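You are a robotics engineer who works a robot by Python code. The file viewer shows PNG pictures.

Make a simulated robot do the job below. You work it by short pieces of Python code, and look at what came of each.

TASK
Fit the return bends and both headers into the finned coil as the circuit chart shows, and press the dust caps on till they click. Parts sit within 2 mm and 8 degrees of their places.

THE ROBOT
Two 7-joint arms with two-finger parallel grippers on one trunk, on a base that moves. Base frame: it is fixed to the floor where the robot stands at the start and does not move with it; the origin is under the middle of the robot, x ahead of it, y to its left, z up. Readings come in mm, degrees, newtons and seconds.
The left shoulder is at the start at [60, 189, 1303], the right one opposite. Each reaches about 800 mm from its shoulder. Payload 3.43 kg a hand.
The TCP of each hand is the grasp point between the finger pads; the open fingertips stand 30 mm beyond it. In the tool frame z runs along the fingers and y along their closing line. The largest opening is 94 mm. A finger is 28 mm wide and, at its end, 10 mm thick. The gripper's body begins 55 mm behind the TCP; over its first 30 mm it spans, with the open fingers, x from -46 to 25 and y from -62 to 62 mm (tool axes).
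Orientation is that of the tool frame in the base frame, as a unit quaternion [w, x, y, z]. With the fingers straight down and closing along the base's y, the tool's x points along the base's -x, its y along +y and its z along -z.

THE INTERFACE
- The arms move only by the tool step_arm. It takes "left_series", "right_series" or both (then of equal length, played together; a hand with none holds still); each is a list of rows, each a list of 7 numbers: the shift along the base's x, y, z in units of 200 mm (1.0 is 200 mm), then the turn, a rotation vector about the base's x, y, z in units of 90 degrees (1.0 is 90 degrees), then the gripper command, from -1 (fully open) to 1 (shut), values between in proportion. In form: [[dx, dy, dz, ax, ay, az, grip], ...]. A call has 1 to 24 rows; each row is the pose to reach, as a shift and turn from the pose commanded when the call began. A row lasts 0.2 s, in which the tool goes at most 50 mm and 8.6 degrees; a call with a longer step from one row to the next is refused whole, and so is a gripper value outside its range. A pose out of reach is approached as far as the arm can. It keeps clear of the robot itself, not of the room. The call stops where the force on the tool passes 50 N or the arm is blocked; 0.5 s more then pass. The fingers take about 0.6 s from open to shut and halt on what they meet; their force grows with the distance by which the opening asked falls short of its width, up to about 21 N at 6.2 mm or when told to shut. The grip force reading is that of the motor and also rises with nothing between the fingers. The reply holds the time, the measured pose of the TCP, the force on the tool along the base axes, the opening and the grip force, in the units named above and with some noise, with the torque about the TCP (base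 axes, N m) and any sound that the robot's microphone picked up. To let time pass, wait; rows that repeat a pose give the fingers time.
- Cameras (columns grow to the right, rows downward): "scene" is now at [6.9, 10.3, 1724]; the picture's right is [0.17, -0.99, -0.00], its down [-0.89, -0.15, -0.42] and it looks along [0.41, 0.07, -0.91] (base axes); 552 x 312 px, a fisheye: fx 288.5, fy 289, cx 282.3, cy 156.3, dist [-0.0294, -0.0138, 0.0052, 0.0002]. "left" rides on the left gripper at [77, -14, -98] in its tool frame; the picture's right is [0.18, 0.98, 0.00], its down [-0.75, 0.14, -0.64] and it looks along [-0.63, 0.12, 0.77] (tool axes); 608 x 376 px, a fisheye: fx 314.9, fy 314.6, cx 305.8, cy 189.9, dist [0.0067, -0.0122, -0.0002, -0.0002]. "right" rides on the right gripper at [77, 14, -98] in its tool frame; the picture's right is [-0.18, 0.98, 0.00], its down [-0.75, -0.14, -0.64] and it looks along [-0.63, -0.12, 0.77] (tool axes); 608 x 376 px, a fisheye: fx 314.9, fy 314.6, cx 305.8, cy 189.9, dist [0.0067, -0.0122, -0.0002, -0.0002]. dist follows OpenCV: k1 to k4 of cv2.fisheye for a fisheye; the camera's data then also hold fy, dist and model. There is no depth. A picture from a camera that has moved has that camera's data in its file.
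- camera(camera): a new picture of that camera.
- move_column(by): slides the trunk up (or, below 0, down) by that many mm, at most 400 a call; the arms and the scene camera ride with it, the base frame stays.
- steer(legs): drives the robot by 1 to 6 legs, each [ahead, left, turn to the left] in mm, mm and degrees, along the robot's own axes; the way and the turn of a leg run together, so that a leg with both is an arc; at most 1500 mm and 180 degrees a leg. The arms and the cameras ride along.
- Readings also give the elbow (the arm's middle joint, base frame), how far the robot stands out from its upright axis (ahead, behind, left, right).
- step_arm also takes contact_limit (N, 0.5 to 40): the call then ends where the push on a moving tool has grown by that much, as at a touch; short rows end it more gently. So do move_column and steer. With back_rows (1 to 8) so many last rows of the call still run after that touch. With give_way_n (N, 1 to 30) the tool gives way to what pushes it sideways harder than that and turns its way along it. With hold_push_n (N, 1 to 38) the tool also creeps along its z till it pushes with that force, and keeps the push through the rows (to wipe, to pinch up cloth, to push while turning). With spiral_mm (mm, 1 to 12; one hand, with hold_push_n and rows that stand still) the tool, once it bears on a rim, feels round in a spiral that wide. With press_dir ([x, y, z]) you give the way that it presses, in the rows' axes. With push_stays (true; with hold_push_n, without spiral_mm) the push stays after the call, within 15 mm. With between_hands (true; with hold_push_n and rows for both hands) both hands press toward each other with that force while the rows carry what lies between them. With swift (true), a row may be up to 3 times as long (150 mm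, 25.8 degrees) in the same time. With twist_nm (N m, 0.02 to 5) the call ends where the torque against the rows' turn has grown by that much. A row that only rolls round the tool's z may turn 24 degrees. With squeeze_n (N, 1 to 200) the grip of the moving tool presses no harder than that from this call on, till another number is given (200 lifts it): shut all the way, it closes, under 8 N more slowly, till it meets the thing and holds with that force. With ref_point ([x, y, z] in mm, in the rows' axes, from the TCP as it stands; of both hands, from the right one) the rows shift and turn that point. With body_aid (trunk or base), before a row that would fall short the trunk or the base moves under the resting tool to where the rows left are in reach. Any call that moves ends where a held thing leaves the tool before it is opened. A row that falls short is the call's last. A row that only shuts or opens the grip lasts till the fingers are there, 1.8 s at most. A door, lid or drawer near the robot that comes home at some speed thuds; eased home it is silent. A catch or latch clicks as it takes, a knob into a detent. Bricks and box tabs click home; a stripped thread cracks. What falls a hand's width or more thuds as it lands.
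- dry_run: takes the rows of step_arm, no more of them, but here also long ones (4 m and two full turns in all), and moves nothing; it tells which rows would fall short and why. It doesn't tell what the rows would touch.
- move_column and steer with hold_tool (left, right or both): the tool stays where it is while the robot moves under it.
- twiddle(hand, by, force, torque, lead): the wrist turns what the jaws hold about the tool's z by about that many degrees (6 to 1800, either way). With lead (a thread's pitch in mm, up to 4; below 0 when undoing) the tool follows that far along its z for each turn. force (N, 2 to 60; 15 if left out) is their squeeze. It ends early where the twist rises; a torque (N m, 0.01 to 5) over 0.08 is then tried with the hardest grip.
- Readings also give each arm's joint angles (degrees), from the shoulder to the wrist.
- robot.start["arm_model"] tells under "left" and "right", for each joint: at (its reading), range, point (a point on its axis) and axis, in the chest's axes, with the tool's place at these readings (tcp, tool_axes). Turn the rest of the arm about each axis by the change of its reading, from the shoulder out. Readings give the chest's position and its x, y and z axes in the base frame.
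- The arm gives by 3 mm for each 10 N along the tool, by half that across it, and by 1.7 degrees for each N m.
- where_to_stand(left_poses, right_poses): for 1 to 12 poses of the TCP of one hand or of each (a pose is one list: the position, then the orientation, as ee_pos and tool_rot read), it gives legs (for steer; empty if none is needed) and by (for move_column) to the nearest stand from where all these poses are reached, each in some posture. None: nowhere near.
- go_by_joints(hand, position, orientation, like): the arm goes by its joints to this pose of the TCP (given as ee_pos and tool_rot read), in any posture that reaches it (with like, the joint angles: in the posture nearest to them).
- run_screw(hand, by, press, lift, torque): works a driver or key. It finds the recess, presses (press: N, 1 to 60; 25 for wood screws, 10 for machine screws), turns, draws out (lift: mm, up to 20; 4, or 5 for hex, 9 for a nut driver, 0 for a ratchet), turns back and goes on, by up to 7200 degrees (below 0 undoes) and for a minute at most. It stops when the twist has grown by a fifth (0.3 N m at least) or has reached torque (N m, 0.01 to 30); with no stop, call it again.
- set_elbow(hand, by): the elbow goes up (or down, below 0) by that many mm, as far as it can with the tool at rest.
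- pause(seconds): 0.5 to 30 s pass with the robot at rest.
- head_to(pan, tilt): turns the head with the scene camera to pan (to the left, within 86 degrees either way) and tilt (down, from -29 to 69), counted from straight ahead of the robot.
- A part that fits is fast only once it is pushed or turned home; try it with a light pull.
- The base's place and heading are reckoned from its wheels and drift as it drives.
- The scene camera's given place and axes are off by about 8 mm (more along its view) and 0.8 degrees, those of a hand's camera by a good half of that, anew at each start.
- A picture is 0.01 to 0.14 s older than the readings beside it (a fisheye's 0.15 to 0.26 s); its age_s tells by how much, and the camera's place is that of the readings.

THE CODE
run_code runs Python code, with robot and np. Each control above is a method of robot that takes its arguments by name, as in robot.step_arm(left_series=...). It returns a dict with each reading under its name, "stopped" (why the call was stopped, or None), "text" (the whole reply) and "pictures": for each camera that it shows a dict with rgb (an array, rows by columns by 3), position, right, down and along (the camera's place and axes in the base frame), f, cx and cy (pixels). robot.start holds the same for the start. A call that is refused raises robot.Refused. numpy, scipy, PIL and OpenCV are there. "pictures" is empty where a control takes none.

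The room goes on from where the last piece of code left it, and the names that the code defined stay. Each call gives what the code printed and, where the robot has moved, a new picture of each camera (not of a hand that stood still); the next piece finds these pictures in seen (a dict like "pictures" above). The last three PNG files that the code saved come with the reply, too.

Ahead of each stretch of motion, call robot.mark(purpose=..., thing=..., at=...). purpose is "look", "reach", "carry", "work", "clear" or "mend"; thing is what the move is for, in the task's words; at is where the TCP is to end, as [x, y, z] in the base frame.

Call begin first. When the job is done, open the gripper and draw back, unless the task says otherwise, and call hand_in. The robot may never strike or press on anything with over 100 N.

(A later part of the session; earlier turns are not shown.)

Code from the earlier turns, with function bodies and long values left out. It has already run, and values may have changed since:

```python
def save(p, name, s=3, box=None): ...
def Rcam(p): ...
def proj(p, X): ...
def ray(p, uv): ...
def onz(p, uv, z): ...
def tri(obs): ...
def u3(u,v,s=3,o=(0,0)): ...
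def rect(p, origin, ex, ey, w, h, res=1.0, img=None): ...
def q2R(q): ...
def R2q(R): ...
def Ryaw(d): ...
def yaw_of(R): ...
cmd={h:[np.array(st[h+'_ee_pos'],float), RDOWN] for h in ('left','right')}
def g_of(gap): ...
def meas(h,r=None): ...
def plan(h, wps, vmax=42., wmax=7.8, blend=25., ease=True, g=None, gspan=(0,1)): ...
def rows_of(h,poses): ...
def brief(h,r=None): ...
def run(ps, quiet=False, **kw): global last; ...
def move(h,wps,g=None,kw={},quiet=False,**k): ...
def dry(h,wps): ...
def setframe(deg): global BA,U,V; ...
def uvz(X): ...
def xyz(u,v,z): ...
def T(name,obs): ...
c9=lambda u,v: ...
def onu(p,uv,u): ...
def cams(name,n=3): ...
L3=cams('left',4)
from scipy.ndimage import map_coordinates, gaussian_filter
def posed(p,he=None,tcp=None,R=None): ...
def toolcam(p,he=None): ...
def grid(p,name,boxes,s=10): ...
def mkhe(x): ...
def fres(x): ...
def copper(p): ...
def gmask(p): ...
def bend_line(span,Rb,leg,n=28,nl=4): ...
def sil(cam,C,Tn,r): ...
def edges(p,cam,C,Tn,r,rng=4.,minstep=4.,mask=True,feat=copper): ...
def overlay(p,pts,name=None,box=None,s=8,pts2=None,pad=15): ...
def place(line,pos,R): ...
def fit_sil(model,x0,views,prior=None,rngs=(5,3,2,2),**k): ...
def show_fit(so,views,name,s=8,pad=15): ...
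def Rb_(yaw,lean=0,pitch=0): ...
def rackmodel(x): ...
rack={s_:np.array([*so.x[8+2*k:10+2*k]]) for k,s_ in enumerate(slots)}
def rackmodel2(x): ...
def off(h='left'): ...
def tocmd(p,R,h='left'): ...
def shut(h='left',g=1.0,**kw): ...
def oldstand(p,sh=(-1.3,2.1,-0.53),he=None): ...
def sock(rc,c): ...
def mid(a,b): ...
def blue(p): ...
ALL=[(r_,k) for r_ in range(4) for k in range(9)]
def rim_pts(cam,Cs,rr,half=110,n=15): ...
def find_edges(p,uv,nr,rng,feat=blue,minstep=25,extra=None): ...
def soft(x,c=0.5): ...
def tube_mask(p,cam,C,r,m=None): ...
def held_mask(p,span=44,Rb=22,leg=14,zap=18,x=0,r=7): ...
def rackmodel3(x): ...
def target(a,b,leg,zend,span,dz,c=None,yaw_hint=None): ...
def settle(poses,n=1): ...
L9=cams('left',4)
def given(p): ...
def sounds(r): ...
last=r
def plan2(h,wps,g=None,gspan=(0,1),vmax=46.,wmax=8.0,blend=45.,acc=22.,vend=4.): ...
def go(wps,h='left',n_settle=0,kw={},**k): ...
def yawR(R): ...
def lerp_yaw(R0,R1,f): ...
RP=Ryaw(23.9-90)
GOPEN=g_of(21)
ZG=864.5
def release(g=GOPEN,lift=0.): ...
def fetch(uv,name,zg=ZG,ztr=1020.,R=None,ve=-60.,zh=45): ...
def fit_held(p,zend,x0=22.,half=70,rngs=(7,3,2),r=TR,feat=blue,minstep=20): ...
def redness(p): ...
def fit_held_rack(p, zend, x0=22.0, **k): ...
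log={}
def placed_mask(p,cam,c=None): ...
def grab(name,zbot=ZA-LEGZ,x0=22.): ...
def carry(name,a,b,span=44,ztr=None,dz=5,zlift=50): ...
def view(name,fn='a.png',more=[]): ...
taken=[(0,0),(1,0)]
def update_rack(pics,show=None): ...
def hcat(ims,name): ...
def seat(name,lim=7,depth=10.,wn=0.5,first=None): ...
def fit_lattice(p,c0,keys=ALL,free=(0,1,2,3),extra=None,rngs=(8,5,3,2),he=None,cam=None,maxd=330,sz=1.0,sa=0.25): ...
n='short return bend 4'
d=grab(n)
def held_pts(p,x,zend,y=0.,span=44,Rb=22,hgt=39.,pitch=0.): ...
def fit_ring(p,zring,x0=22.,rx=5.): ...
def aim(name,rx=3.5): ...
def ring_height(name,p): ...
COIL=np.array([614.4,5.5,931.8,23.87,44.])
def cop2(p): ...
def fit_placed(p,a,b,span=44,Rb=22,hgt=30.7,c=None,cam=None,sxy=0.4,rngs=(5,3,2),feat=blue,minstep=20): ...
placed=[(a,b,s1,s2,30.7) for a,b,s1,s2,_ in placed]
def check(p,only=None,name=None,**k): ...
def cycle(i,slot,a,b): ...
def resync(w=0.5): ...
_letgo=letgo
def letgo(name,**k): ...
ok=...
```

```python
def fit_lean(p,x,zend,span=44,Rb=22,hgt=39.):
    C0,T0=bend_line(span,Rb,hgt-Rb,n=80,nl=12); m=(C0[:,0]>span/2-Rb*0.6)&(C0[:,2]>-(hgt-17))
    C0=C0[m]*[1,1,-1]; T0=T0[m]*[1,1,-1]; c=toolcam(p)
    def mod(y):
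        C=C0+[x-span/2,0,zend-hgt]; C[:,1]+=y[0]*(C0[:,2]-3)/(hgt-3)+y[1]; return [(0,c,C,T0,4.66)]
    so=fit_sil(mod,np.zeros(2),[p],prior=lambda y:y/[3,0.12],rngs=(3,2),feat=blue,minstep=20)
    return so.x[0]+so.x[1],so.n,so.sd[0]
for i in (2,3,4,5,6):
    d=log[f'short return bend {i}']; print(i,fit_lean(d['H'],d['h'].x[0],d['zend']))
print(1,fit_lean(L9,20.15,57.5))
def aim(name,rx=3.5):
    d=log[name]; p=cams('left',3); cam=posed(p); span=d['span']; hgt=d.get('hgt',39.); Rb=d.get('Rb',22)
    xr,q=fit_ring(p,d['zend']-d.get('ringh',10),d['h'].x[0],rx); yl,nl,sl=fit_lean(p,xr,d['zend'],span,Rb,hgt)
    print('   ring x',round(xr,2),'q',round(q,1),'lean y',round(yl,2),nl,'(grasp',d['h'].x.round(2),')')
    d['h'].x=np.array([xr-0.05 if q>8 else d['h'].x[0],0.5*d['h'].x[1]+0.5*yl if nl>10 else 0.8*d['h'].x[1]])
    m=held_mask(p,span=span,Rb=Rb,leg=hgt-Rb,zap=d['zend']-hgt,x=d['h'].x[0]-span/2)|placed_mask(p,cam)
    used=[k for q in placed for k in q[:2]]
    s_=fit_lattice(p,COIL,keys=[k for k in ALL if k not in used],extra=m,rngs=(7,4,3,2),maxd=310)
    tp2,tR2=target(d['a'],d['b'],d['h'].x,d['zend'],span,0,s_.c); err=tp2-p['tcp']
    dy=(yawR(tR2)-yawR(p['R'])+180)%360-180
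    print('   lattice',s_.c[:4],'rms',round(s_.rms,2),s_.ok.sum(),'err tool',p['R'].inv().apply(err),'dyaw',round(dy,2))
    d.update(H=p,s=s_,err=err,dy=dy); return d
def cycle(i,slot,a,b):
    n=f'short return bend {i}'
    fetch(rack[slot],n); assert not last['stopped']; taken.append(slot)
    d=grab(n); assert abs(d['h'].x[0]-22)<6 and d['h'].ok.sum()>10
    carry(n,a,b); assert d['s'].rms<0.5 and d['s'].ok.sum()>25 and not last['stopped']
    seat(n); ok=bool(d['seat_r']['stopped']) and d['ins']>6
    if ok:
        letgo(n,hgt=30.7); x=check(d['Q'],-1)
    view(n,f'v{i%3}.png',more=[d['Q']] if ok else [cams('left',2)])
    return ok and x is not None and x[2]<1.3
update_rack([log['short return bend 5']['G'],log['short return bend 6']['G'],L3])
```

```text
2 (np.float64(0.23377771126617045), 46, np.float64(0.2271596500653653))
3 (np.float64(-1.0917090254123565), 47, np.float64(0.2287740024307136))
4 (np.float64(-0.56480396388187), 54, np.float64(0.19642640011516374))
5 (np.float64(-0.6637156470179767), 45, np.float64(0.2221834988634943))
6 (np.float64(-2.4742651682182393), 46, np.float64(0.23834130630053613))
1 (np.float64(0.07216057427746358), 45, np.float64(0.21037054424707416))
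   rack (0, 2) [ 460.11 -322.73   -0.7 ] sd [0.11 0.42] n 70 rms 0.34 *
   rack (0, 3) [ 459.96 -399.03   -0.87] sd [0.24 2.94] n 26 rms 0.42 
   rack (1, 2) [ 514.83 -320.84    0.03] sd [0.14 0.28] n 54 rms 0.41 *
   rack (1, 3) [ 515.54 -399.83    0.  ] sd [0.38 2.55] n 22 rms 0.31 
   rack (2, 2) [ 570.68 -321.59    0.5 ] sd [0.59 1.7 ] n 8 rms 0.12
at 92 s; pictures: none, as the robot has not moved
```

```python
print(rack[(1,2)])
ok=cycle(7,(1,2),(1,3),(1,4)); print(ok)
```

```text
[ 514.83 -320.84]
left t 97.3 pos [600.3 -82.3 864.8] ypr [-65.92   0.25   0.03] F [0.2, -0.3, 0.9] T [0.01, 0.0, 0.01] gap 20.7 gf 0.1 stop None
   rows 16 cmd-meas [ 0.52 -1.4  -0.3 ]
left t 97.9 pos [600.6 -82.1 865.1] ypr [-65.92   0.25   0.03] F [1.2, -1.3, 1.8] T [-0.02, -0.08, -0.01] gap 9.2 gf 20.9 stop None
   held [19.15 -0.52] zend 58.1 rms 0.2 19
left t 102.3 pos [435.  443.4 994.7] ypr [-65.92   0.41  -0.01] F [0.5, 0.3, -0.7] T [-0.02, 0.01, 0.03] gap 9.2 gf 20.7 stop None
   rows 19 cmd-meas [-0.51  0.1   0.2 ]
   ring x 19.19 q 16.2 lean y -0.35 48 (grasp [19.15 -0.52] )
   lattice [613.69   4.87 931.1   23.83] rms 0.27 77 err tool [-0.31 -1.02  5.5 ] dyaw -0.25
   vision-nominal [-0.26 -0.77 -0.7 ]
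left t 104.2 pos [434.9 443.  979.5] ypr [-65.82   0.54  -0.2 ] F [-1.1, 0.0, 1.1] T [-0.06, 0.06, -0.05] gap 9.2 gf 21.2 stop stopped in row 7 (left hand): the force on the tool changed by as much as was asked; the commanded pose now lies on the row's line, as far along as the tool got
   inserted 9.7 mm; ends at z 921.4 stop: True seated-nominal [ 0.49 -0.48]
left t 104.7 pos [436.3 443.6 979.9] ypr [-65.82   0.38  -0.16] F [-0.2, 0.0, -0.3] T [0.0, -0.05, -0.01] gap 20.9 gf 0.0 stop None
   lattice [614.83   5.28 932.03  23.92] 62
    (1, 3) (1, 4) dx dy dz lean pitch [ 0.06  0.04 -1.61  0.08 -0.27] sd z 0.79 n 55 rms 0.5
True
at 105 s; pictures: scene, left, v1.png
```

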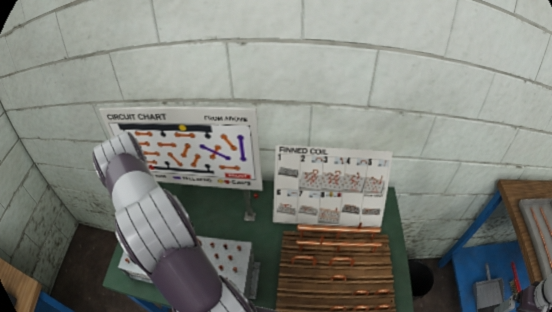

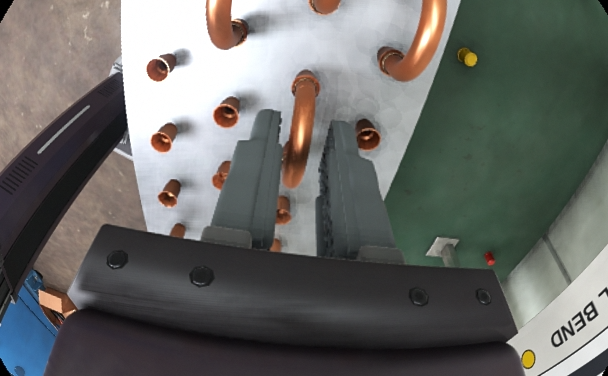

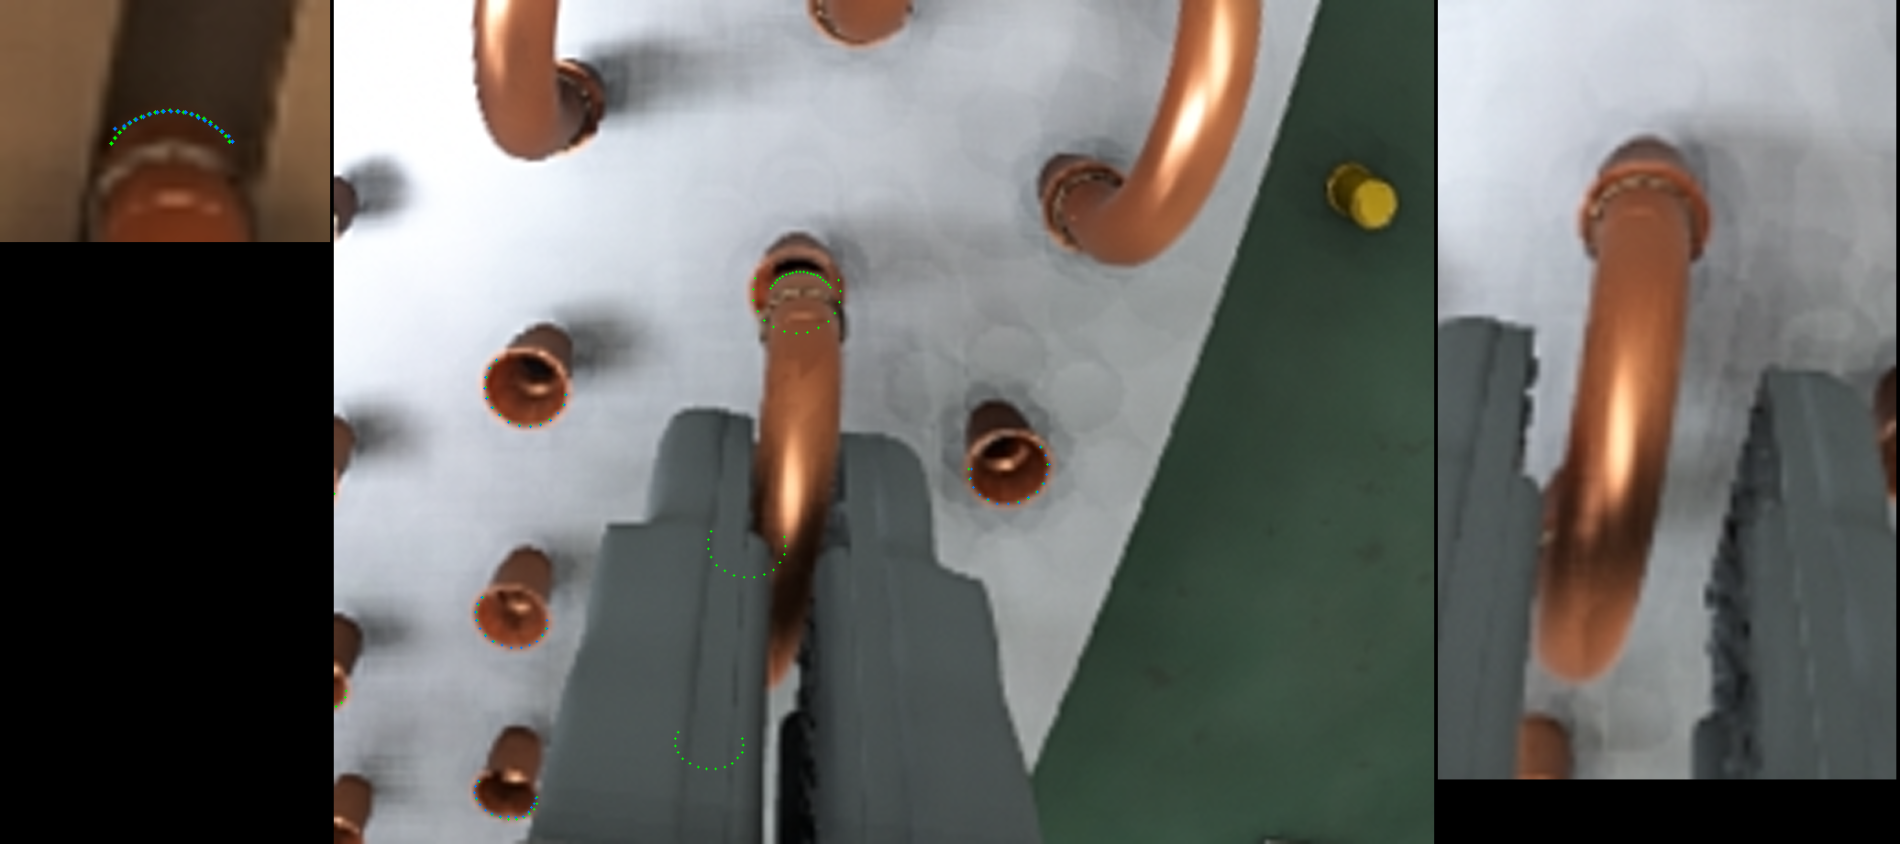

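```python
rack[(2,2)]=np.array([571.0,-323.]); rack[(0,2)]=np.array([460.1,-322.5]); rack[(0,3)]=np.array([459.9,-399.]); rack[(1,3)]=np.array([515.2,-399.5]); rack[(0,4)]=np.array([459.7,-475.]); rack[(1,4)]=np.array([515,-475.5])
update_rack([log['short return bend 7']['G']])
ok=cycle(8,(2,2),(3,4),(2,3)); print(ok)
```

```text
rack (0, 2) [ 458.53 -322.12   -0.37] sd [0.26 0.64] n 14 rms 0.21 *
   rack (0, 3) [ 458.24 -398.49   -0.79] sd [0.33 1.76] n 20 rms 0.27 
   rack (2, 2) [ 570.35 -322.44    1.24] sd [0.29 0.39] n 20 rms 0.39 *
left t 109.8 pos [652.2 -63.5 863.5] ypr [-65.82   0.48  -0.1 ] F [0.0, -0.5, -0.1] T [0.05, 0.01, 0.02] gap 20.9 gf 0.1 stop None
   rows 18 cmd-meas [-0.01  0.92  1.  ]
left t 110.5 pos [651.9 -63.  863.8] ypr [-65.92   0.41  -0.01] F [0.9, -0.3, -0.4] T [-0.01, 0.0, 0.04] gap 8.8 gf 21.3 stop None
   held [21.81 -0.  ] zend 56.8 rms 0.37 21
left t 115.6 pos [385.7 409.  992.9] ypr [54.   -0.15 -0.05] F [-0.9, -0.3, -0.5] T [-0.03, 0.0, 0.01] gap 8.8 gf 20.9 stop None
   rows 22 cmd-meas [ 1.54 -1.65  0.7 ]
   ring x 21.63 q 17.3 lean y 0.44 51 (grasp [21.81 -0.  ] )
   lattice [613.52   5.78 931.01  23.92] rms 0.29 161 err tool [ 1.49 -1.72  5.09] dyaw -0.08
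   vision-nominal [-1.06 -0.25 -0.79]
left t 117.4 pos [385.7 406.8 977.9] ypr [54.   -0.21 -0.15] F [0.9, 0.4, -0.1] T [-0.01, -0.05, -0.07] gap 8.8 gf 21.2 stop stopped in row 7 (left hand): the force on the tool changed by as much as was asked; the commanded pose now lies on the row's line, as far along as the tool got
   inserted 9.9 mm; ends at z 921.1 stop: True seated-nominal [-1.59 -0.23]
left t 118.0 pos [385.3 406.7 978.2] ypr [54.   -0.15 -0.05] F [0.3, 0.5, -0.1] T [-0.03, 0.01, 0.01] gap 20.9 gf 0.1 stop None
   lattice [613.02   5.3  930.92  23.9 ] 148
    (3, 4) (2, 3) dx dy dz lean pitch [ 0.17 -0.06  0.54 -0.24 -0.28] sd z 0.66 n 59 rms 0.36
True
at 118 s; pictures: scene, left, v2.png
```

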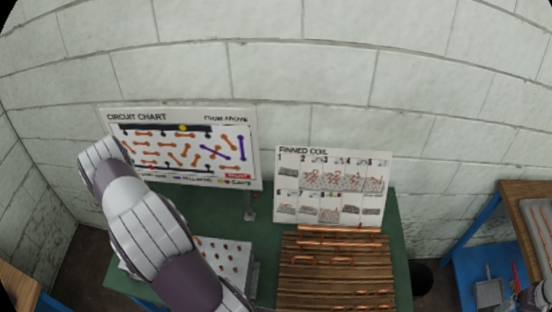

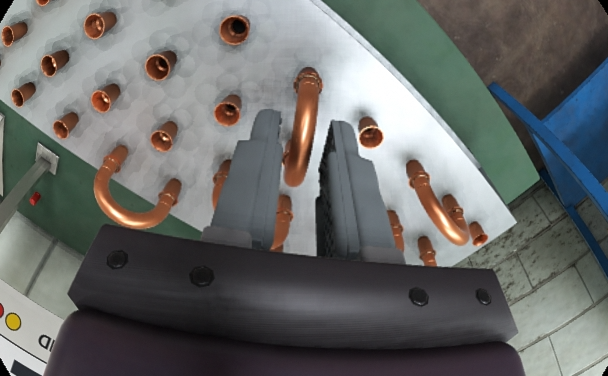

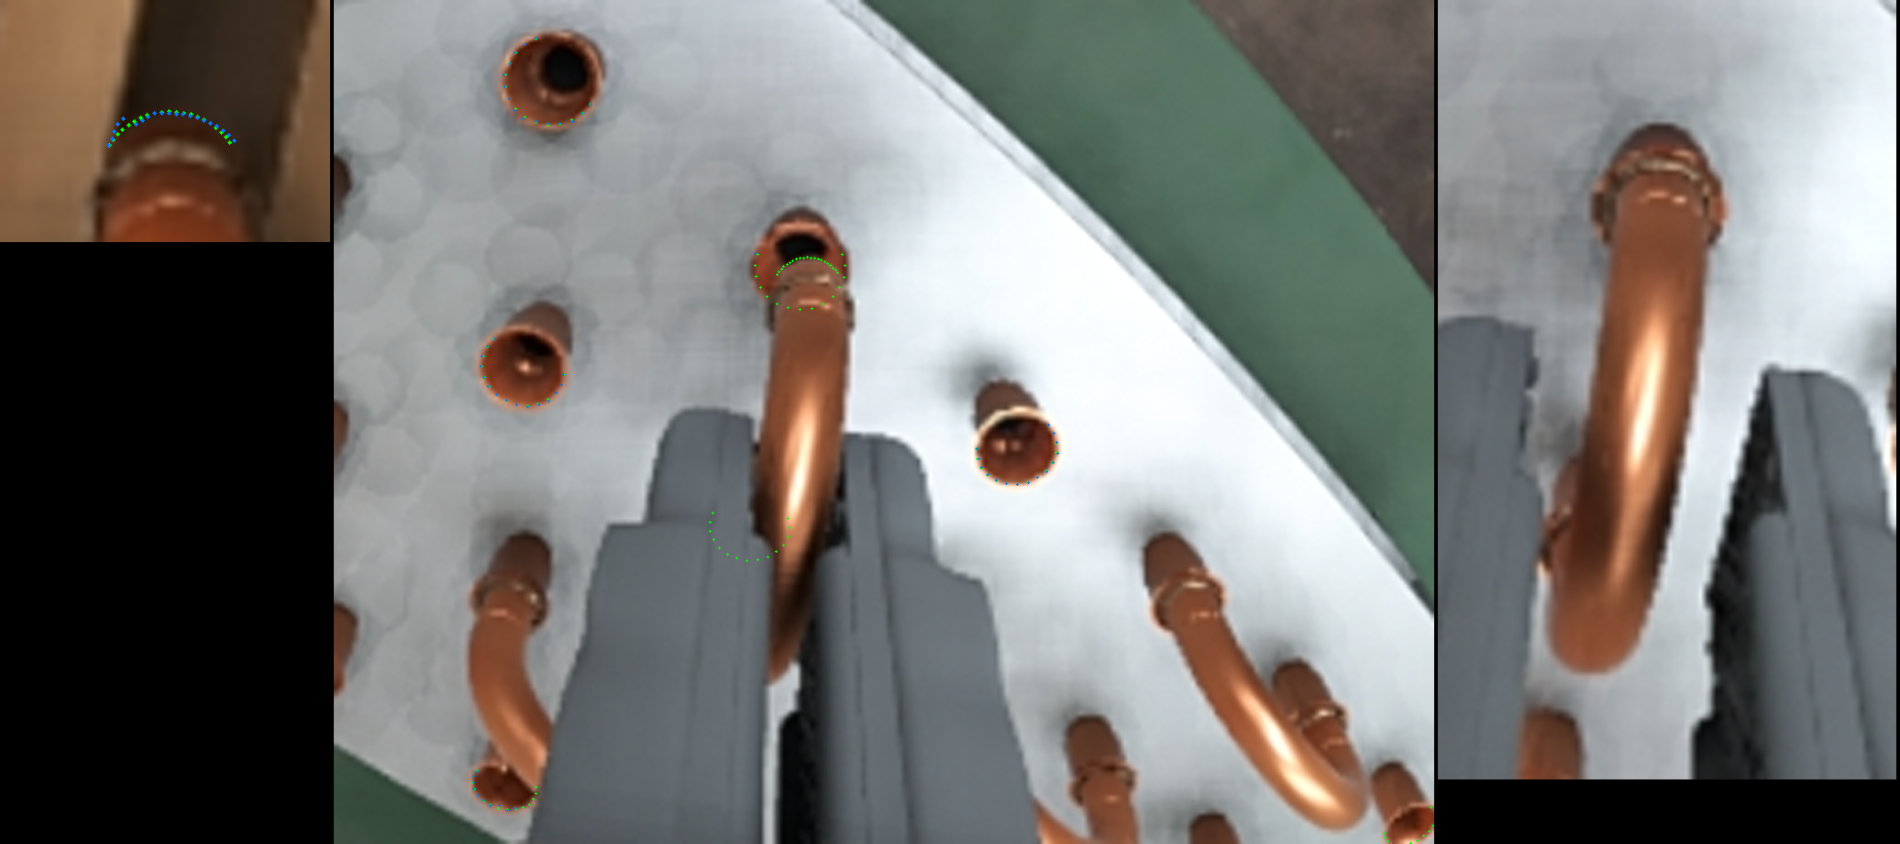

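```python
COIL=np.array([614.0,5.3,931.6,23.89,44.])
rack[(0,2)]=np.array([459.5,-322.3])
ok=cycle(9,(0,2),(2,4),(1,5)); print(ok)
if ok:
    update_rack([log['short return bend 9']['G']])
    ok=cycle(10,(1,3),(3,5),(2,5)); print(ok)
```

```text
left t 121.3 pos [ 477.5  121.7 1004.9] ypr [-12.06  -0.01   0.11] F [-0.1, 0.4, 0.3] T [-0.01, -0.04, -0.01] gap 20.9 gf 0.1 stop None
   rows 21 cmd-meas [  73.37 -229.24 -140.4 ]
left t 122.5 pos [ 477.2  122.  1004.9] ypr [-12.52   0.    -0.  ] F [-0.7, -0.3, -1.0] T [0.02, 0.0, 0.0] gap 0.0 gf 16.5 stop None
Traceback (most recent call last):
  File "code52", line 4, in <module>
    ok=cycle(9,(0,2),(2,4),(1,5)); print(ok)
  File "code49", line 27, in cycle
    d=grab(n); assert abs(d['h'].x[0]-22)<6 and d['h'].ok.sum()>10
  File "code32", line 35, in grab
    assert 7.5<r['left_finger_gap']<10.5, r['left_finger_gap']
           ^^^^^^^^^^^^^^^^^^^^^^^^^^^^^
AssertionError: 0.0
at 123 s; pictures: scene, left
```

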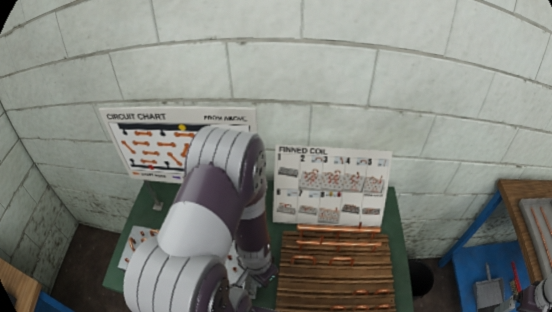

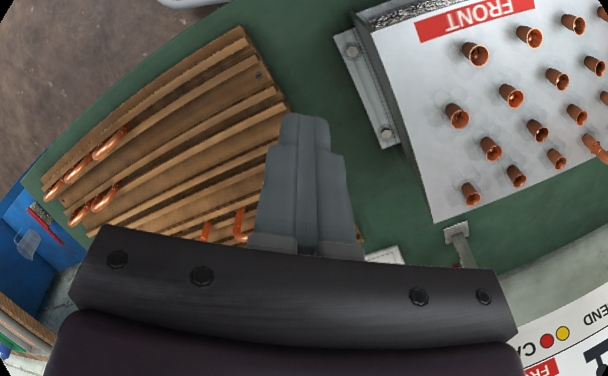

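```python
print(last['text'])
old=cmd['left']; print(old[0],yaw_of(old[1]))
print(dry('left',[(cmd['left'][0]+[0,0,1.],cmd['left'][1])]))
```

```text
t: 122.5
left_ee_pos: [477.2, 122.0, 1004.9]
left_tool_rot: [0.0, 0.109, 0.994, 0.0]
left_ft_force: [-0.7, -0.3, -1.0]
left_mean force: [0.04, -0.06, 0.18]
left_ft_torque: [0.02, 0.0, 0.0]
left_finger_gap: 0.0
left_grasp_force: 16.5
left_joint angles: [14.2, -4.8, 75.0, 109.4, 9.5, 0.4, -36.5]
left_elbow: [440.7, 114.7, 1484.9]
right_ee_pos: [560.7, -545.7, 1167.5]
right_tool_rot: [0.0, -0.002, 1.0, 0.0]
right_ft_force: [0.1, 0.3, 0.7]
right_mean force: [-0.07, 0.08, -0.07]
right_ft_torque: [-0.03, 0.01, 0.05]
right_finger_gap: 93.9
right_grasp_force: 0.0
right_joint angles: [43.3, 19.6, 12.0, 111.2, 0.0, 37.1, -43.3]
right_elbow: [415.4, -413.8, 1567.5]
left joints allow a turn about the tool's z of: [310.0, 0.0]
trunk travel left (down, up): [-875.0, 115.0]
robot x, y, heading: [239.1, -110.7, 0.3]
stands out: [376.0, 256.0, 286.0, 497.0]
chest position: [238.0, -112.3, 1301.8]
chest axes: [[1.0, 0.0032, -0.0008], [-0.0032, 1.0, 0.0005], [0.0008, -0.0005, 1.0]]
head pan, tilt: [28.1, 43.9]
[ 550.87 -107.54  864.5 ] [-66.1   0.   -0. ]
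every row is in reach
at 123 s; pictures: scene
```

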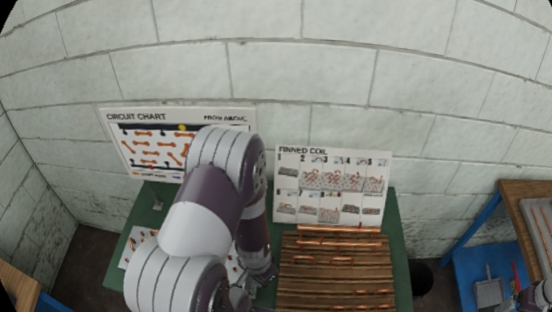

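```python
def go(wps,h='left',n_settle=0,kw={},**k):
    P=plan2(h,wps,**k); P=P+[P[-1]]*n_settle
    Pd=P if len(P)<=24 else [P[i] for i in np.unique(np.linspace(0,len(P)-1,24).round().astype(int))]
    t=robot.dry_run(**{h+'_series':rows_of(h,Pd)})['text']
    if 'every row is in reach' not in t: raise RuntimeError(t)
    r=run({h:P},**kw); e=cmd[h][0]-meas(h)[0]; print('   rows',len(P),'cmd-meas',e)
    if np.linalg.norm(e)>8 and not r['stopped']:
        print(r['text']); cmd[h]=list(meas(h)); raise RuntimeError('fell short')
    return r
def fetch(uv,name,zg=ZG,ztr=1020.,R=None,ve=-60.,zh=45):
    R=R or RP; p=uvz(cmd['left'][0]); R0=cmd['left'][1]; tg=xyz(uv[0],uv[1],zg)
    robot.mark(purpose='reach',thing=name,at=tg.tolist())
    f=(p[1]-ve)/(p[1]-uv[1]); um=p[0]+(uv[0]-p[0])*f; um=max(um,500 if abs(yawR(R0)-yawR(R))<20 else 540)
    return go([(xyz(p[0],p[1],ztr+5),None),(xyz(um,ve,ztr-5),lerp_yaw(R0,R,min(1,f*1.15))),(xyz(uv[0],uv[1],zg+zh),R),(tg,None,15)],blend=40)
def carry(name,a,b,span=44,ztr=None,dz=5,zlift=50):
    d=log[name]; tp,tR=target(a,b,d['h'].x,d['zend'],span,dz); d.update(a=a,b=b,span=span)
    ztr=ztr or (990+d['zend']); p=uvz(cmd['left'][0]); R0=cmd['left'][1]; t=uvz(tp)
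    robot.mark(purpose='carry',thing=name,at=(tp-[0,0,dz+10]).tolist())
    ve=-75; f=(ve-p[1])/(t[1]-p[1]); um=p[0]+(t[0]-p[0])*f; um=max(um,500 if abs(yawR(R0)-yawR(tR))<20 else 540)
    go([(xyz(p[0],p[1],p[2]+zlift),None,30),(xyz(um,ve,ztr-12),lerp_yaw(R0,tR,f*0.8)),(xyz(t[0],t[1],ztr),tR),(tp,None,20)],blend=40,n_settle=1,vend=2.5)
    return aim(name)
cmd['left']=[meas('left')[0],Ryaw(-12.5)]
n='short return bend 9'; uv=rack[(0,2)]; tg=xyz(*uv,ZG)
robot.mark(purpose='mend',thing=n,at=tg.tolist())
go([(xyz(485,-200,965),Ryaw(-48)),(xyz(uv[0],uv[1],ZG+45),RP),(tg,None,15)],g=GOPEN,gspan=(0,0.1))
print(last['left_joint angles'])
```

```text
Traceback (most recent call last):
  File "code54", line 26, in <module>
    go([(xyz(485,-200,965),Ryaw(-48)),(xyz(uv[0],uv[1],ZG+45),RP),(tg,None,15)],g=GOPEN,gspan=(0,0.1))
    ~~^^^^^^^^^^^^^^^^^^^^^^^^^^^^^^^^^^^^^^^^^^^^^^^^^^^^^^^^^^^^^^^^^^^^^^^^^^^^^^^^^^^^^^^^^^^^^^^^
  File "code54", line 6, in go
    if 'every row is in reach' not in t: raise RuntimeError(t)
                                         ^^^^^^^^^^^^^^^^^^^^^
RuntimeError: left hand would fall short: row 1, 2, 3, 4, 5, 6, 7, 8, 9, 10, 11, 12 (row 1: the arm would meet the robot's body; short by 10.0 mm and 3.0 degrees; another posture of the arm reaches the last pose; with body_aid the robot looks for a place from which the rows are in reach)
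at 123 s; pictures: scene
```

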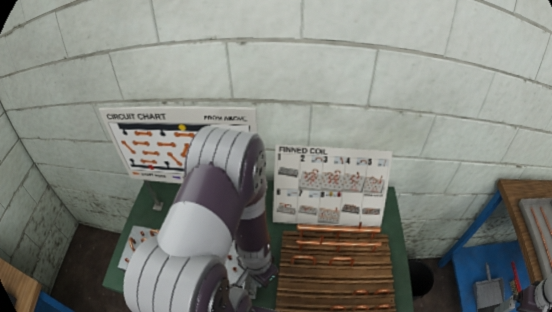

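```python
def test(wps,h='left',**k):
    P=plan2(h,wps,**k); Pd=P if len(P)<=24 else [P[i] for i in np.unique(np.linspace(0,len(P)-1,24).round().astype(int))]
    return len(P),robot.dry_run(**{h+'_series':rows_of(h,Pd)})['text']
opts={'a':[(xyz(530,-120,1000),Ryaw(-30)),(xyz(uv[0],uv[1],ZG+45),RP),(tg,None,15)],
      'b':[(xyz(525,-90,1000),Ryaw(-25)),(xyz(510,-230,950),Ryaw(-58)),(xyz(uv[0],uv[1],ZG+45),RP),(tg,None,15)],
      'c':[(xyz(540,-83,1005),Ryaw(-20)),(xyz(530,-230,960),Ryaw(-58)),(xyz(uv[0],uv[1],ZG+45),RP),(tg,None,15)]}
for k,w in opts.items(): print(k,test(w))
```

```text
a (12, 'every row is in reach')
b (13, 'every row is in reach')
c (13, 'every row is in reach')
at 123 s; pictures: scene
```

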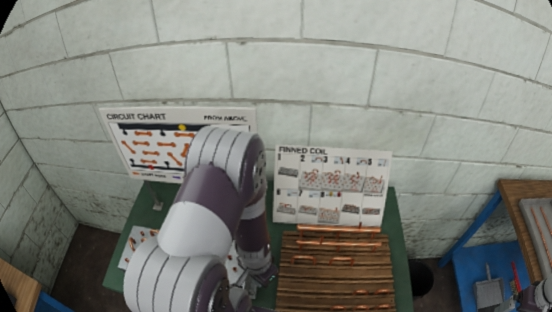

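```python
P=plan2('left',opts['a']); P=[(p,R,GOPEN) for p,R,g in P]
r=run({'left':P}); print(cmd['left'][0]-meas('left')[0], last['left_joint angles'])
G0=cams('left',2); overlay(G0,np.array([[0,0]]),'a.png',box=(230,30,400,220),s=4);
```

```text
left t 125.4 pos [ 551.  -106.4  865.4] ypr [-66.01   0.32  -0.07] F [-0.6, 0.0, -0.4] T [0.0, -0.01, -0.02] gap 21.0 gf 0.0 stop None
[-0.13 -1.14 -0.9 ] [-36.1, 50.1, 50.7, 77.9, 9.2, 1.3, -39.3]
at 125 s; pictures: scene, left, a.png
```

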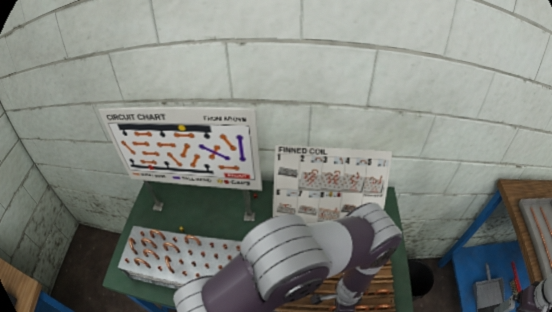

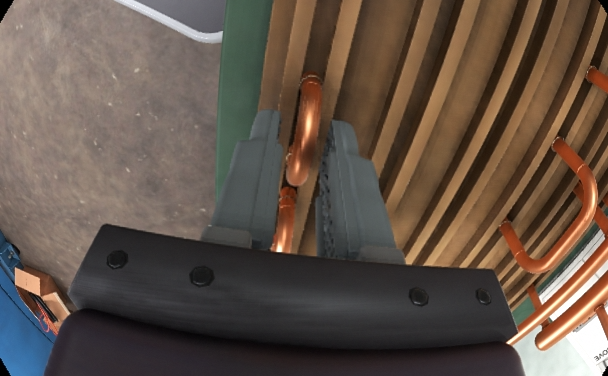

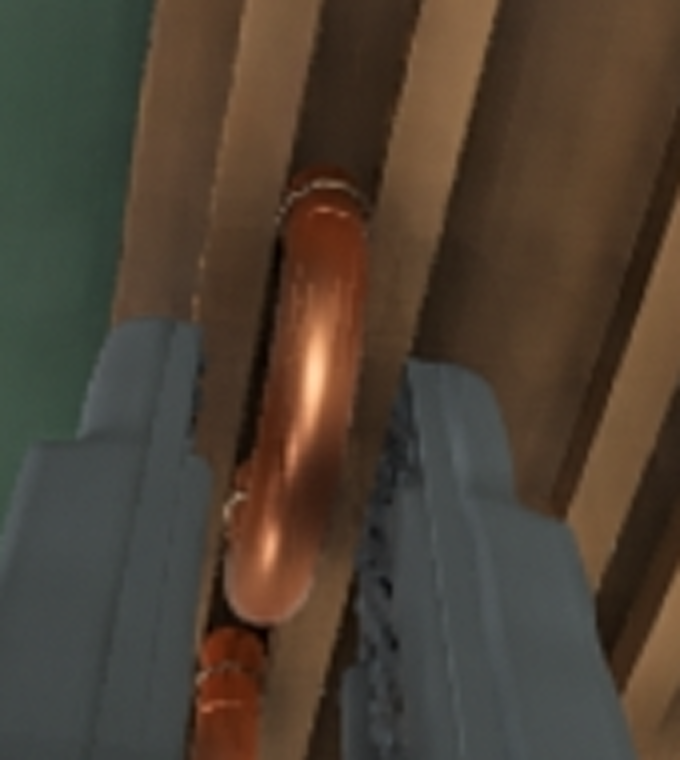

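```python
def rest(i,a,b):
    n=f'short return bend {i}'
    d=grab(n); assert abs(d['h'].x[0]-22)<6 and d['h'].ok.sum()>10
    carry(n,a,b); assert d['s'].rms<0.5 and d['s'].ok.sum()>25 and not last['stopped']
    seat(n); ok=bool(d['seat_r']['stopped']) and d['ins']>6; x=None
    if ok:
        letgo(n,hgt=30.7); x=check(d['Q'],-1)
    view(n,f'v{i%3}.png',more=[d['Q']] if ok else [cams('left',2)])
    return ok and x is not None and x[2]<1.3
def cycle(i,slot,a,b):
    fetch(rack[slot],f'short return bend {i}'); assert not last['stopped']; taken.append(slot)
    return rest(i,a,b)
print(taken)
ok=rest(9,(2,4),(1,5)); print(ok)
```

```text
[(0, 0), (1, 0), (2, 0), (0, 1), (1, 1), (2, 1), (1, 2), (2, 2), (0, 2)]
left t 125.9 pos [ 550.6 -106.8  865.8] ypr [-66.01   0.32  -0.07] F [0.4, -0.4, -0.3] T [0.0, -0.02, -0.01] gap 8.9 gf 21.2 stop None
   held [21.43  0.43] zend 58.8 rms 0.31 21
left t 130.5 pos [440.8 381.9 996.4] ypr [-5.96  0.01 -0.23] F [0.5, 0.7, -0.2] T [-0.04, 0.01, 0.0] gap 9.0 gf 20.9 stop None
   rows 18 cmd-meas [-1.73  0.02 -1.  ]
   ring x 21.16 q 14.1 lean y 0.93 52 (grasp [21.43  0.43] )
   lattice [615.36   4.29 932.26  24.04] rms 0.4 132 err tool [ 0.67 -0.93  5.34] dyaw 0.0
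   vision-nominal [ 1.32 -0.69  0.66]
left t 132.5 pos [438.2 381.7 980.5] ypr [-6.19  0.35 -0.1 ] F [0.3, 0.4, -0.9] T [0.05, -0.04, -0.01] gap 9.0 gf 20.6 stop stopped in row 7 (left hand): the force on the tool changed by as much as was asked; the commanded pose now lies on the row's line, as far along as the tool got
   inserted 10.6 mm; ends at z 921.7 stop: True seated-nominal [-0.52 -0.01]
left t 133.1 pos [440.7 380.7 981.3] ypr [-6.19  0.35 -0.1 ] F [-0.4, -0.2, -0.5] T [-0.04, 0.01, -0.01] gap 20.8 gf 0.1 stop None
   lattice [613.57   5.1  932.35  23.95] 105
    (2, 4) (1, 5) dx dy dz lean pitch [-0.07  0.34 -0.69  0.91 -0.47] sd z 0.63 n 57 rms 0.33
True
at 133 s; pictures: scene, left, v0.png
```

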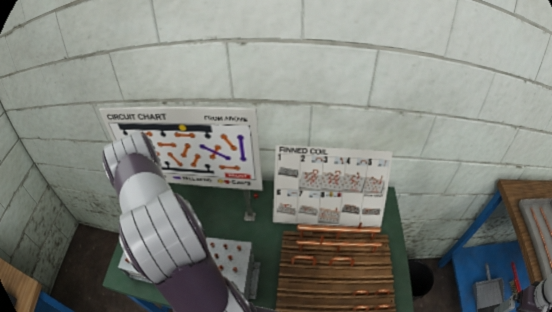

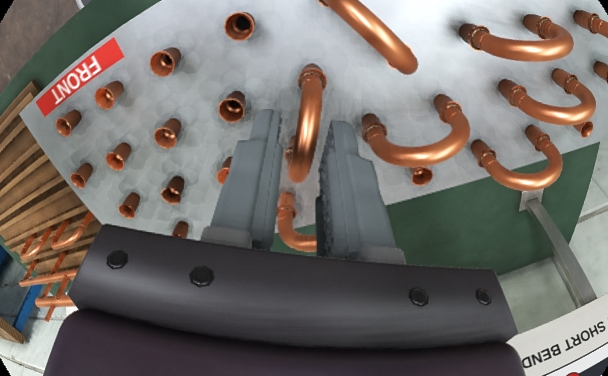

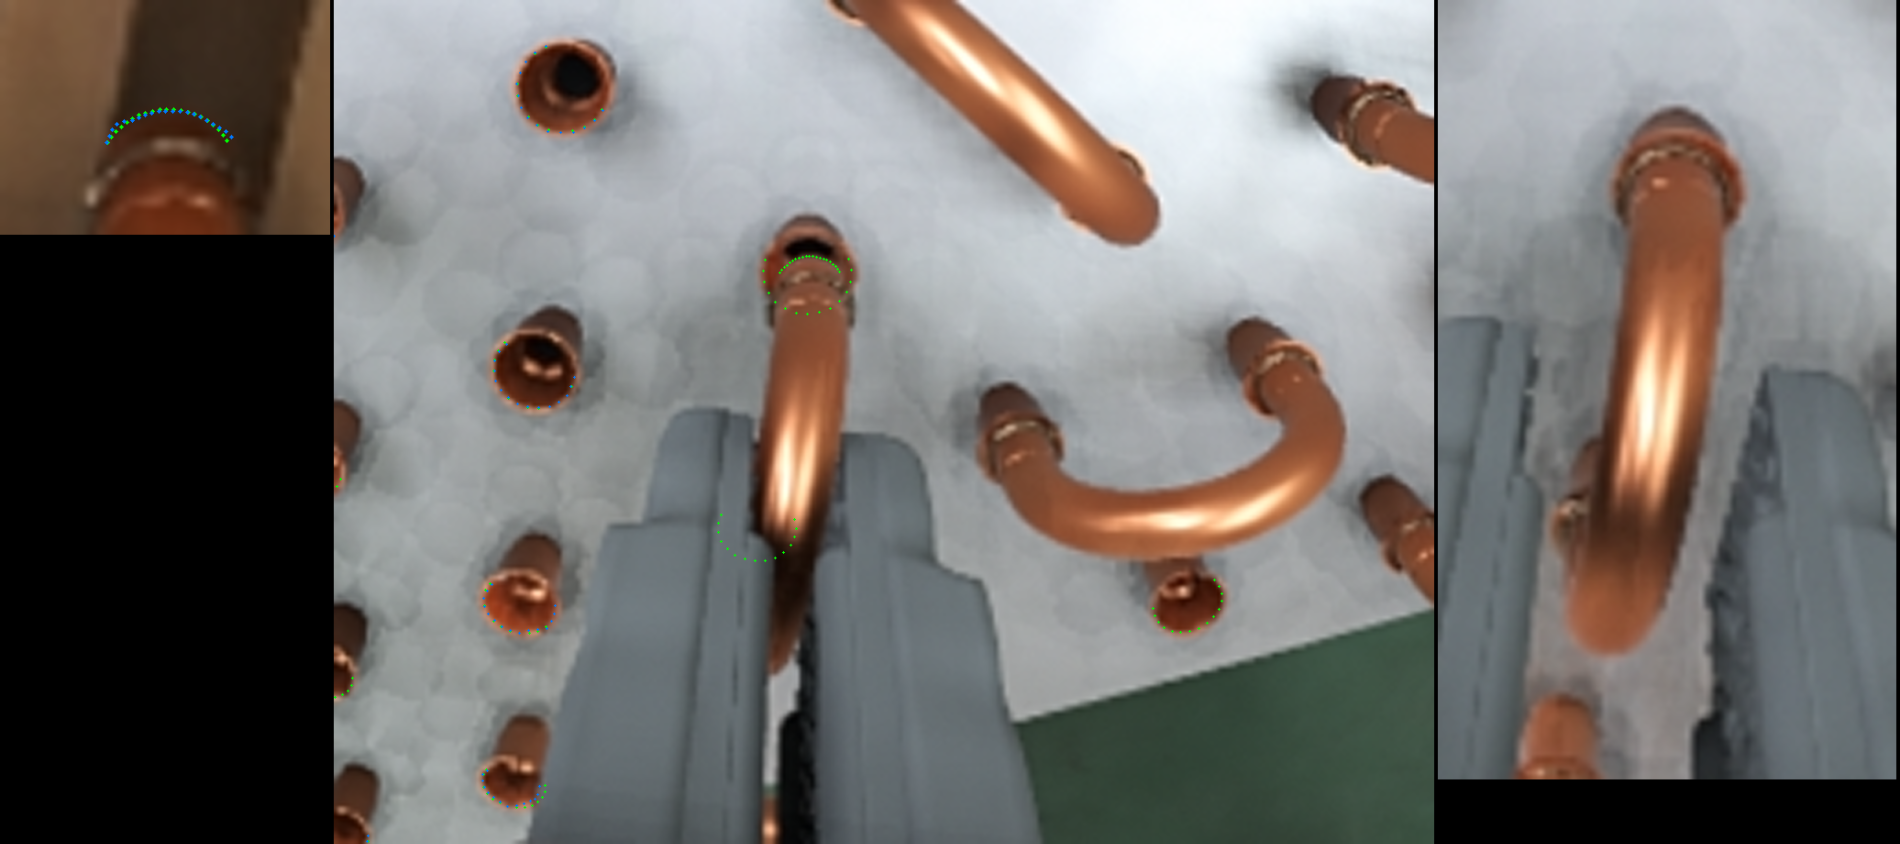

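```python
update_rack([log['short return bend 9']['G'],G0]); print(rack[(0,3)],rack[(1,3)])
ok=cycle(10,(1,3),(3,5),(2,5)); print(ok)
```

```text
rack (0, 3) [ 460.4  -394.85    0.52] sd [0.18 2.34] n 22 rms 0.43 
   rack (1, 3) [ 516.92 -400.85    0.5 ] sd [0.57 1.69] n 9 rms 0.29 
[ 459.9 -399. ] [ 515.2 -399.5]
left t 137.6 pos [ 632.6 -155.7  864.2] ypr [-66.08   0.22  -0.13] F [-0.5, -0.1, -0.2] T [0.02, 0.02, -0.02] gap 20.8 gf 0.1 stop None
   rows 18 cmd-meas [0.55 0.29 0.3 ]
left t 138.2 pos [ 632.4 -153.6  863.1] ypr [-66.17   0.25   0.03] F [-0.9, 0.7, 2.3] T [-0.04, 0.03, -0.04] gap 8.7 gf 21.2 stop None
   held [22.39 -0.54] zend 56.1 rms 0.26 21
left t 142.8 pos [413.5 348.5 992.4] ypr [-6.07 -0.11 -0.12] F [-0.6, -0.8, 0.5] T [-0.01, -0.03, -0.01] gap 8.8 gf 21.0 stop None
   rows 19 cmd-meas [ 0.69 -1.26  0.3 ]
   ring x 22.34 q 25.0 lean y -0.31 50 (grasp [22.39 -0.54] )
   lattice [613.01   5.86 932.39  23.81] rms 0.34 72 err tool [ 0.31 -1.09  3.91] dyaw -0.11
   vision-nominal [-1.    0.3   0.79]
left t 144.7 pos [414.6 347.2 978.1] ypr [-6.07 -0.33 -0.25] F [2.3, -1.8, 0.0] T [-0.1, -0.12, -0.05] gap 8.8 gf 21.1 stop stopped in row 7 (left hand): the force on the tool changed by as much as was asked; the commanded pose now lies on the row's line, as far along as the tool got
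   inserted 10.4 mm; ends at z 922.0 stop: True seated-nominal [0.52 0.06]
left t 145.4 pos [413.2 348.5 978.1] ypr [-5.96 -0.22 -0.13] F [0.1, 1.2, -0.6] T [-0.01, 0.0, 0.0] gap 20.7 gf 0.0 stop None
   lattice [613.54   5.33 931.57  23.87] 49
    (3, 5) (2, 5) dx dy dz lean pitch [ 0.24  0.06 -0.23 -0.23  0.83] sd z 0.75 n 58 rms 0.49
True
at 146 s; pictures: scene, left, v1.png
```

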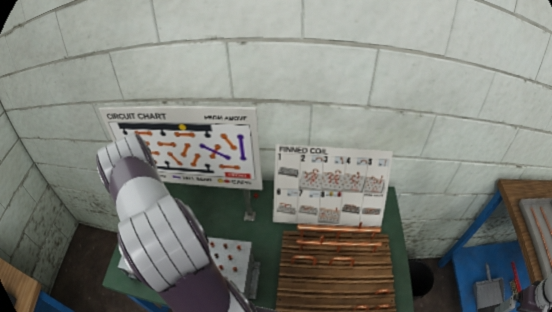

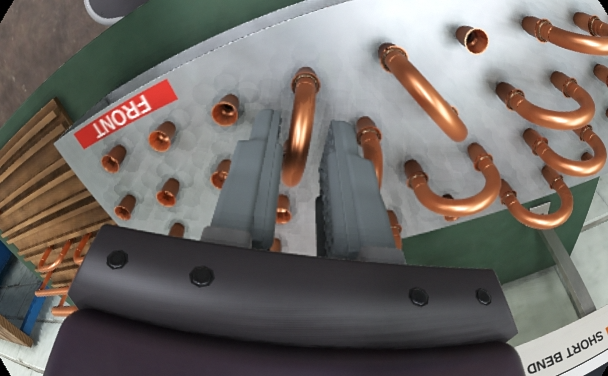

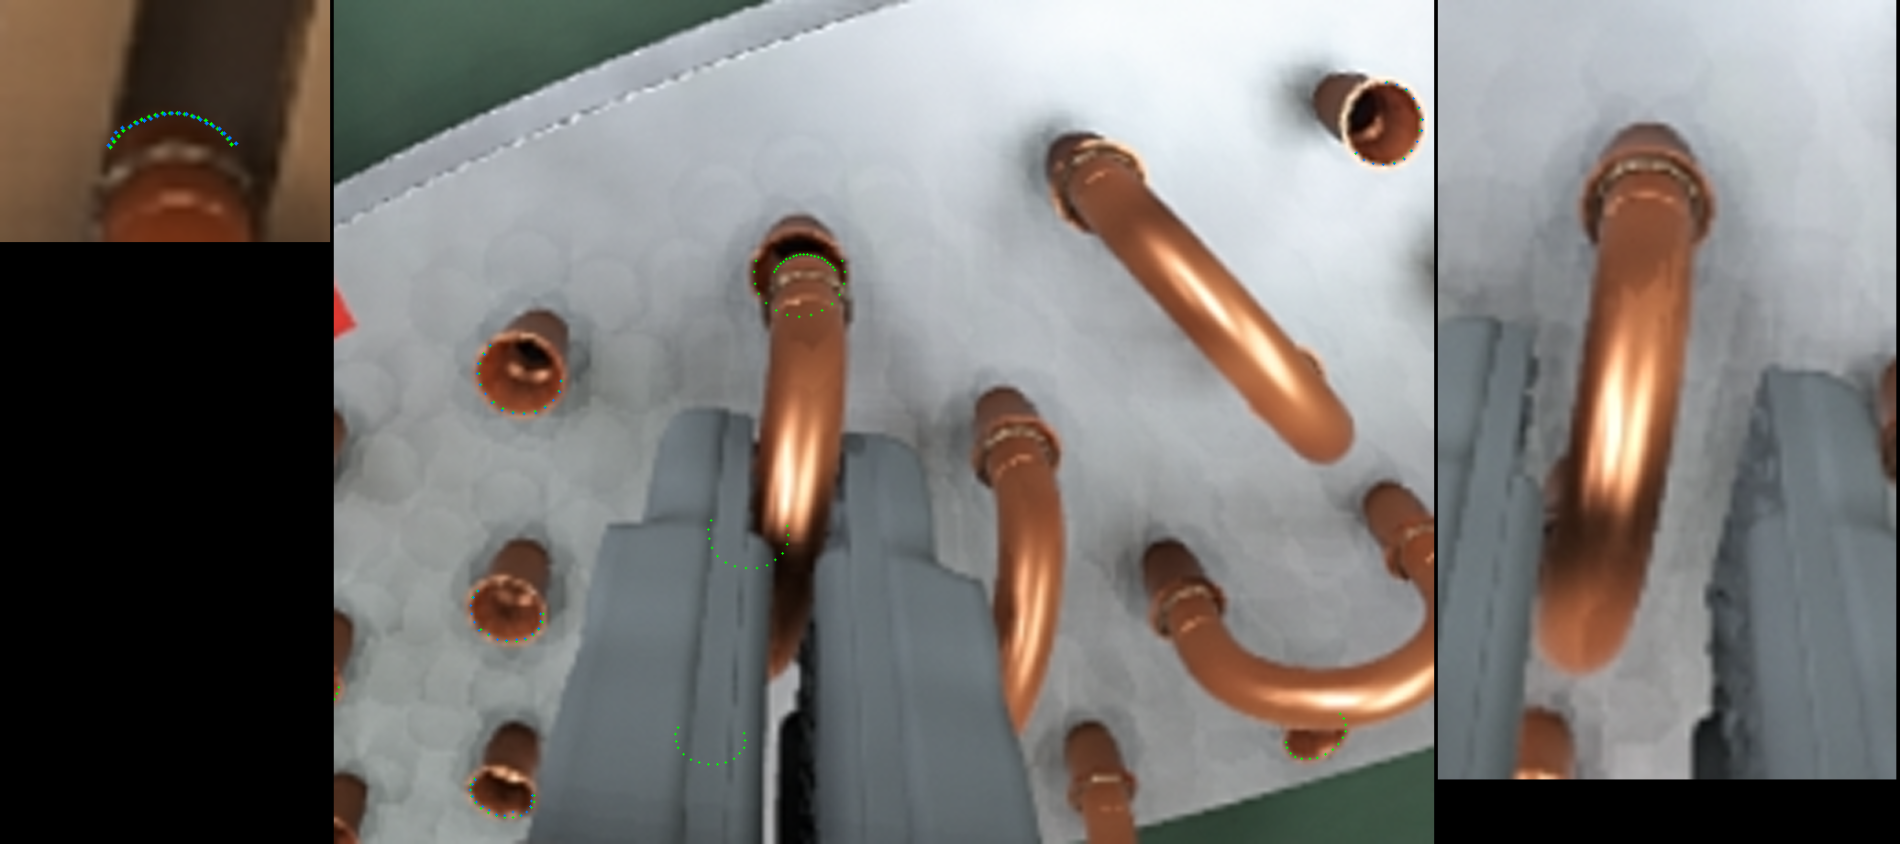

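```python
update_rack([log['short return bend 10']['G']]); print(rack[(0,3)],rack[(1,4)])
rack[(0,3)]=np.array([459.9,-398.])
ok=cycle(11,(0,3),(2,6),(1,7)); print(ok)
```

```text
rack (0, 3) [ 459.68 -397.44   -0.53] sd [0.2 0.6] n 16 rms 0.25 *
   rack (0, 4) [ 459.16 -475.32   -0.25] sd [0.3  1.71] n 20 rms 0.16 
[ 459.68 -397.44] [ 515.  -475.5]
left t 149.7 pos [ 583.  -176.5  864. ] ypr [-65.92   0.07   0.32] F [0.2, -0.6, 1.2] T [-0.03, 0.03, -0.02] gap 20.7 gf 0.2 stop None
   rows 18 cmd-meas [-0.98 -0.03  0.5 ]
left t 150.9 pos [ 582.3 -176.   864.6] ypr [-65.92   0.23   0.28] F [-0.1, 0.7, 0.0] T [0.0, 0.01, -0.04] gap 9.1 gf 21.0 stop None
   held [22.36 -0.49] zend 57.6 rms 0.16 18
left t 155.4 pos [474.7 303.  994.3] ypr [-5.96  0.12 -0.11] F [0.2, -0.2, -0.2] T [0.03, 0.02, -0.01] gap 9.1 gf 21.2 stop None
   rows 18 cmd-meas [ 1.03 -0.72 -0.1 ]
   ring x 22.42 q 17.9 lean y -0.54 51 (grasp [22.36 -0.49] )
   lattice [612.8    5.57 931.72  23.92] rms 0.34 109 err tool [ 0.08 -0.99  4.98] dyaw -0.12
   vision-nominal [-1.23 -0.29  0.12]
left t 157.3 pos [474.3 302.6 980.5] ypr [-5.96  0.01 -0.23] F [0.9, -0.2, -0.5] T [-0.06, -0.02, -0.01] gap 9.1 gf 20.9 stop stopped in row 7 (left hand): the force on the tool changed by as much as was asked; the commanded pose now lies on the row's line, as far along as the tool got
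   inserted 8.8 mm; ends at z 922.9 stop: True seated-nominal [-1.44  0.29]
left t 157.9 pos [474.9 303.8 979.8] ypr [-5.96  0.01 -0.11] F [0.3, 0.4, 0.5] T [-0.01, 0.02, -0.02] gap 20.8 gf 0.0 stop None
   lattice [614.18   5.75 932.49  23.93] 101
    (2, 6) (1, 7) dx dy dz lean pitch [ 0.18 -0.01 -0.34 -0.72  0.2 ] sd z 0.81 n 58 rms 0.49
True
at 158 s; pictures: scene, left, v2.png
```

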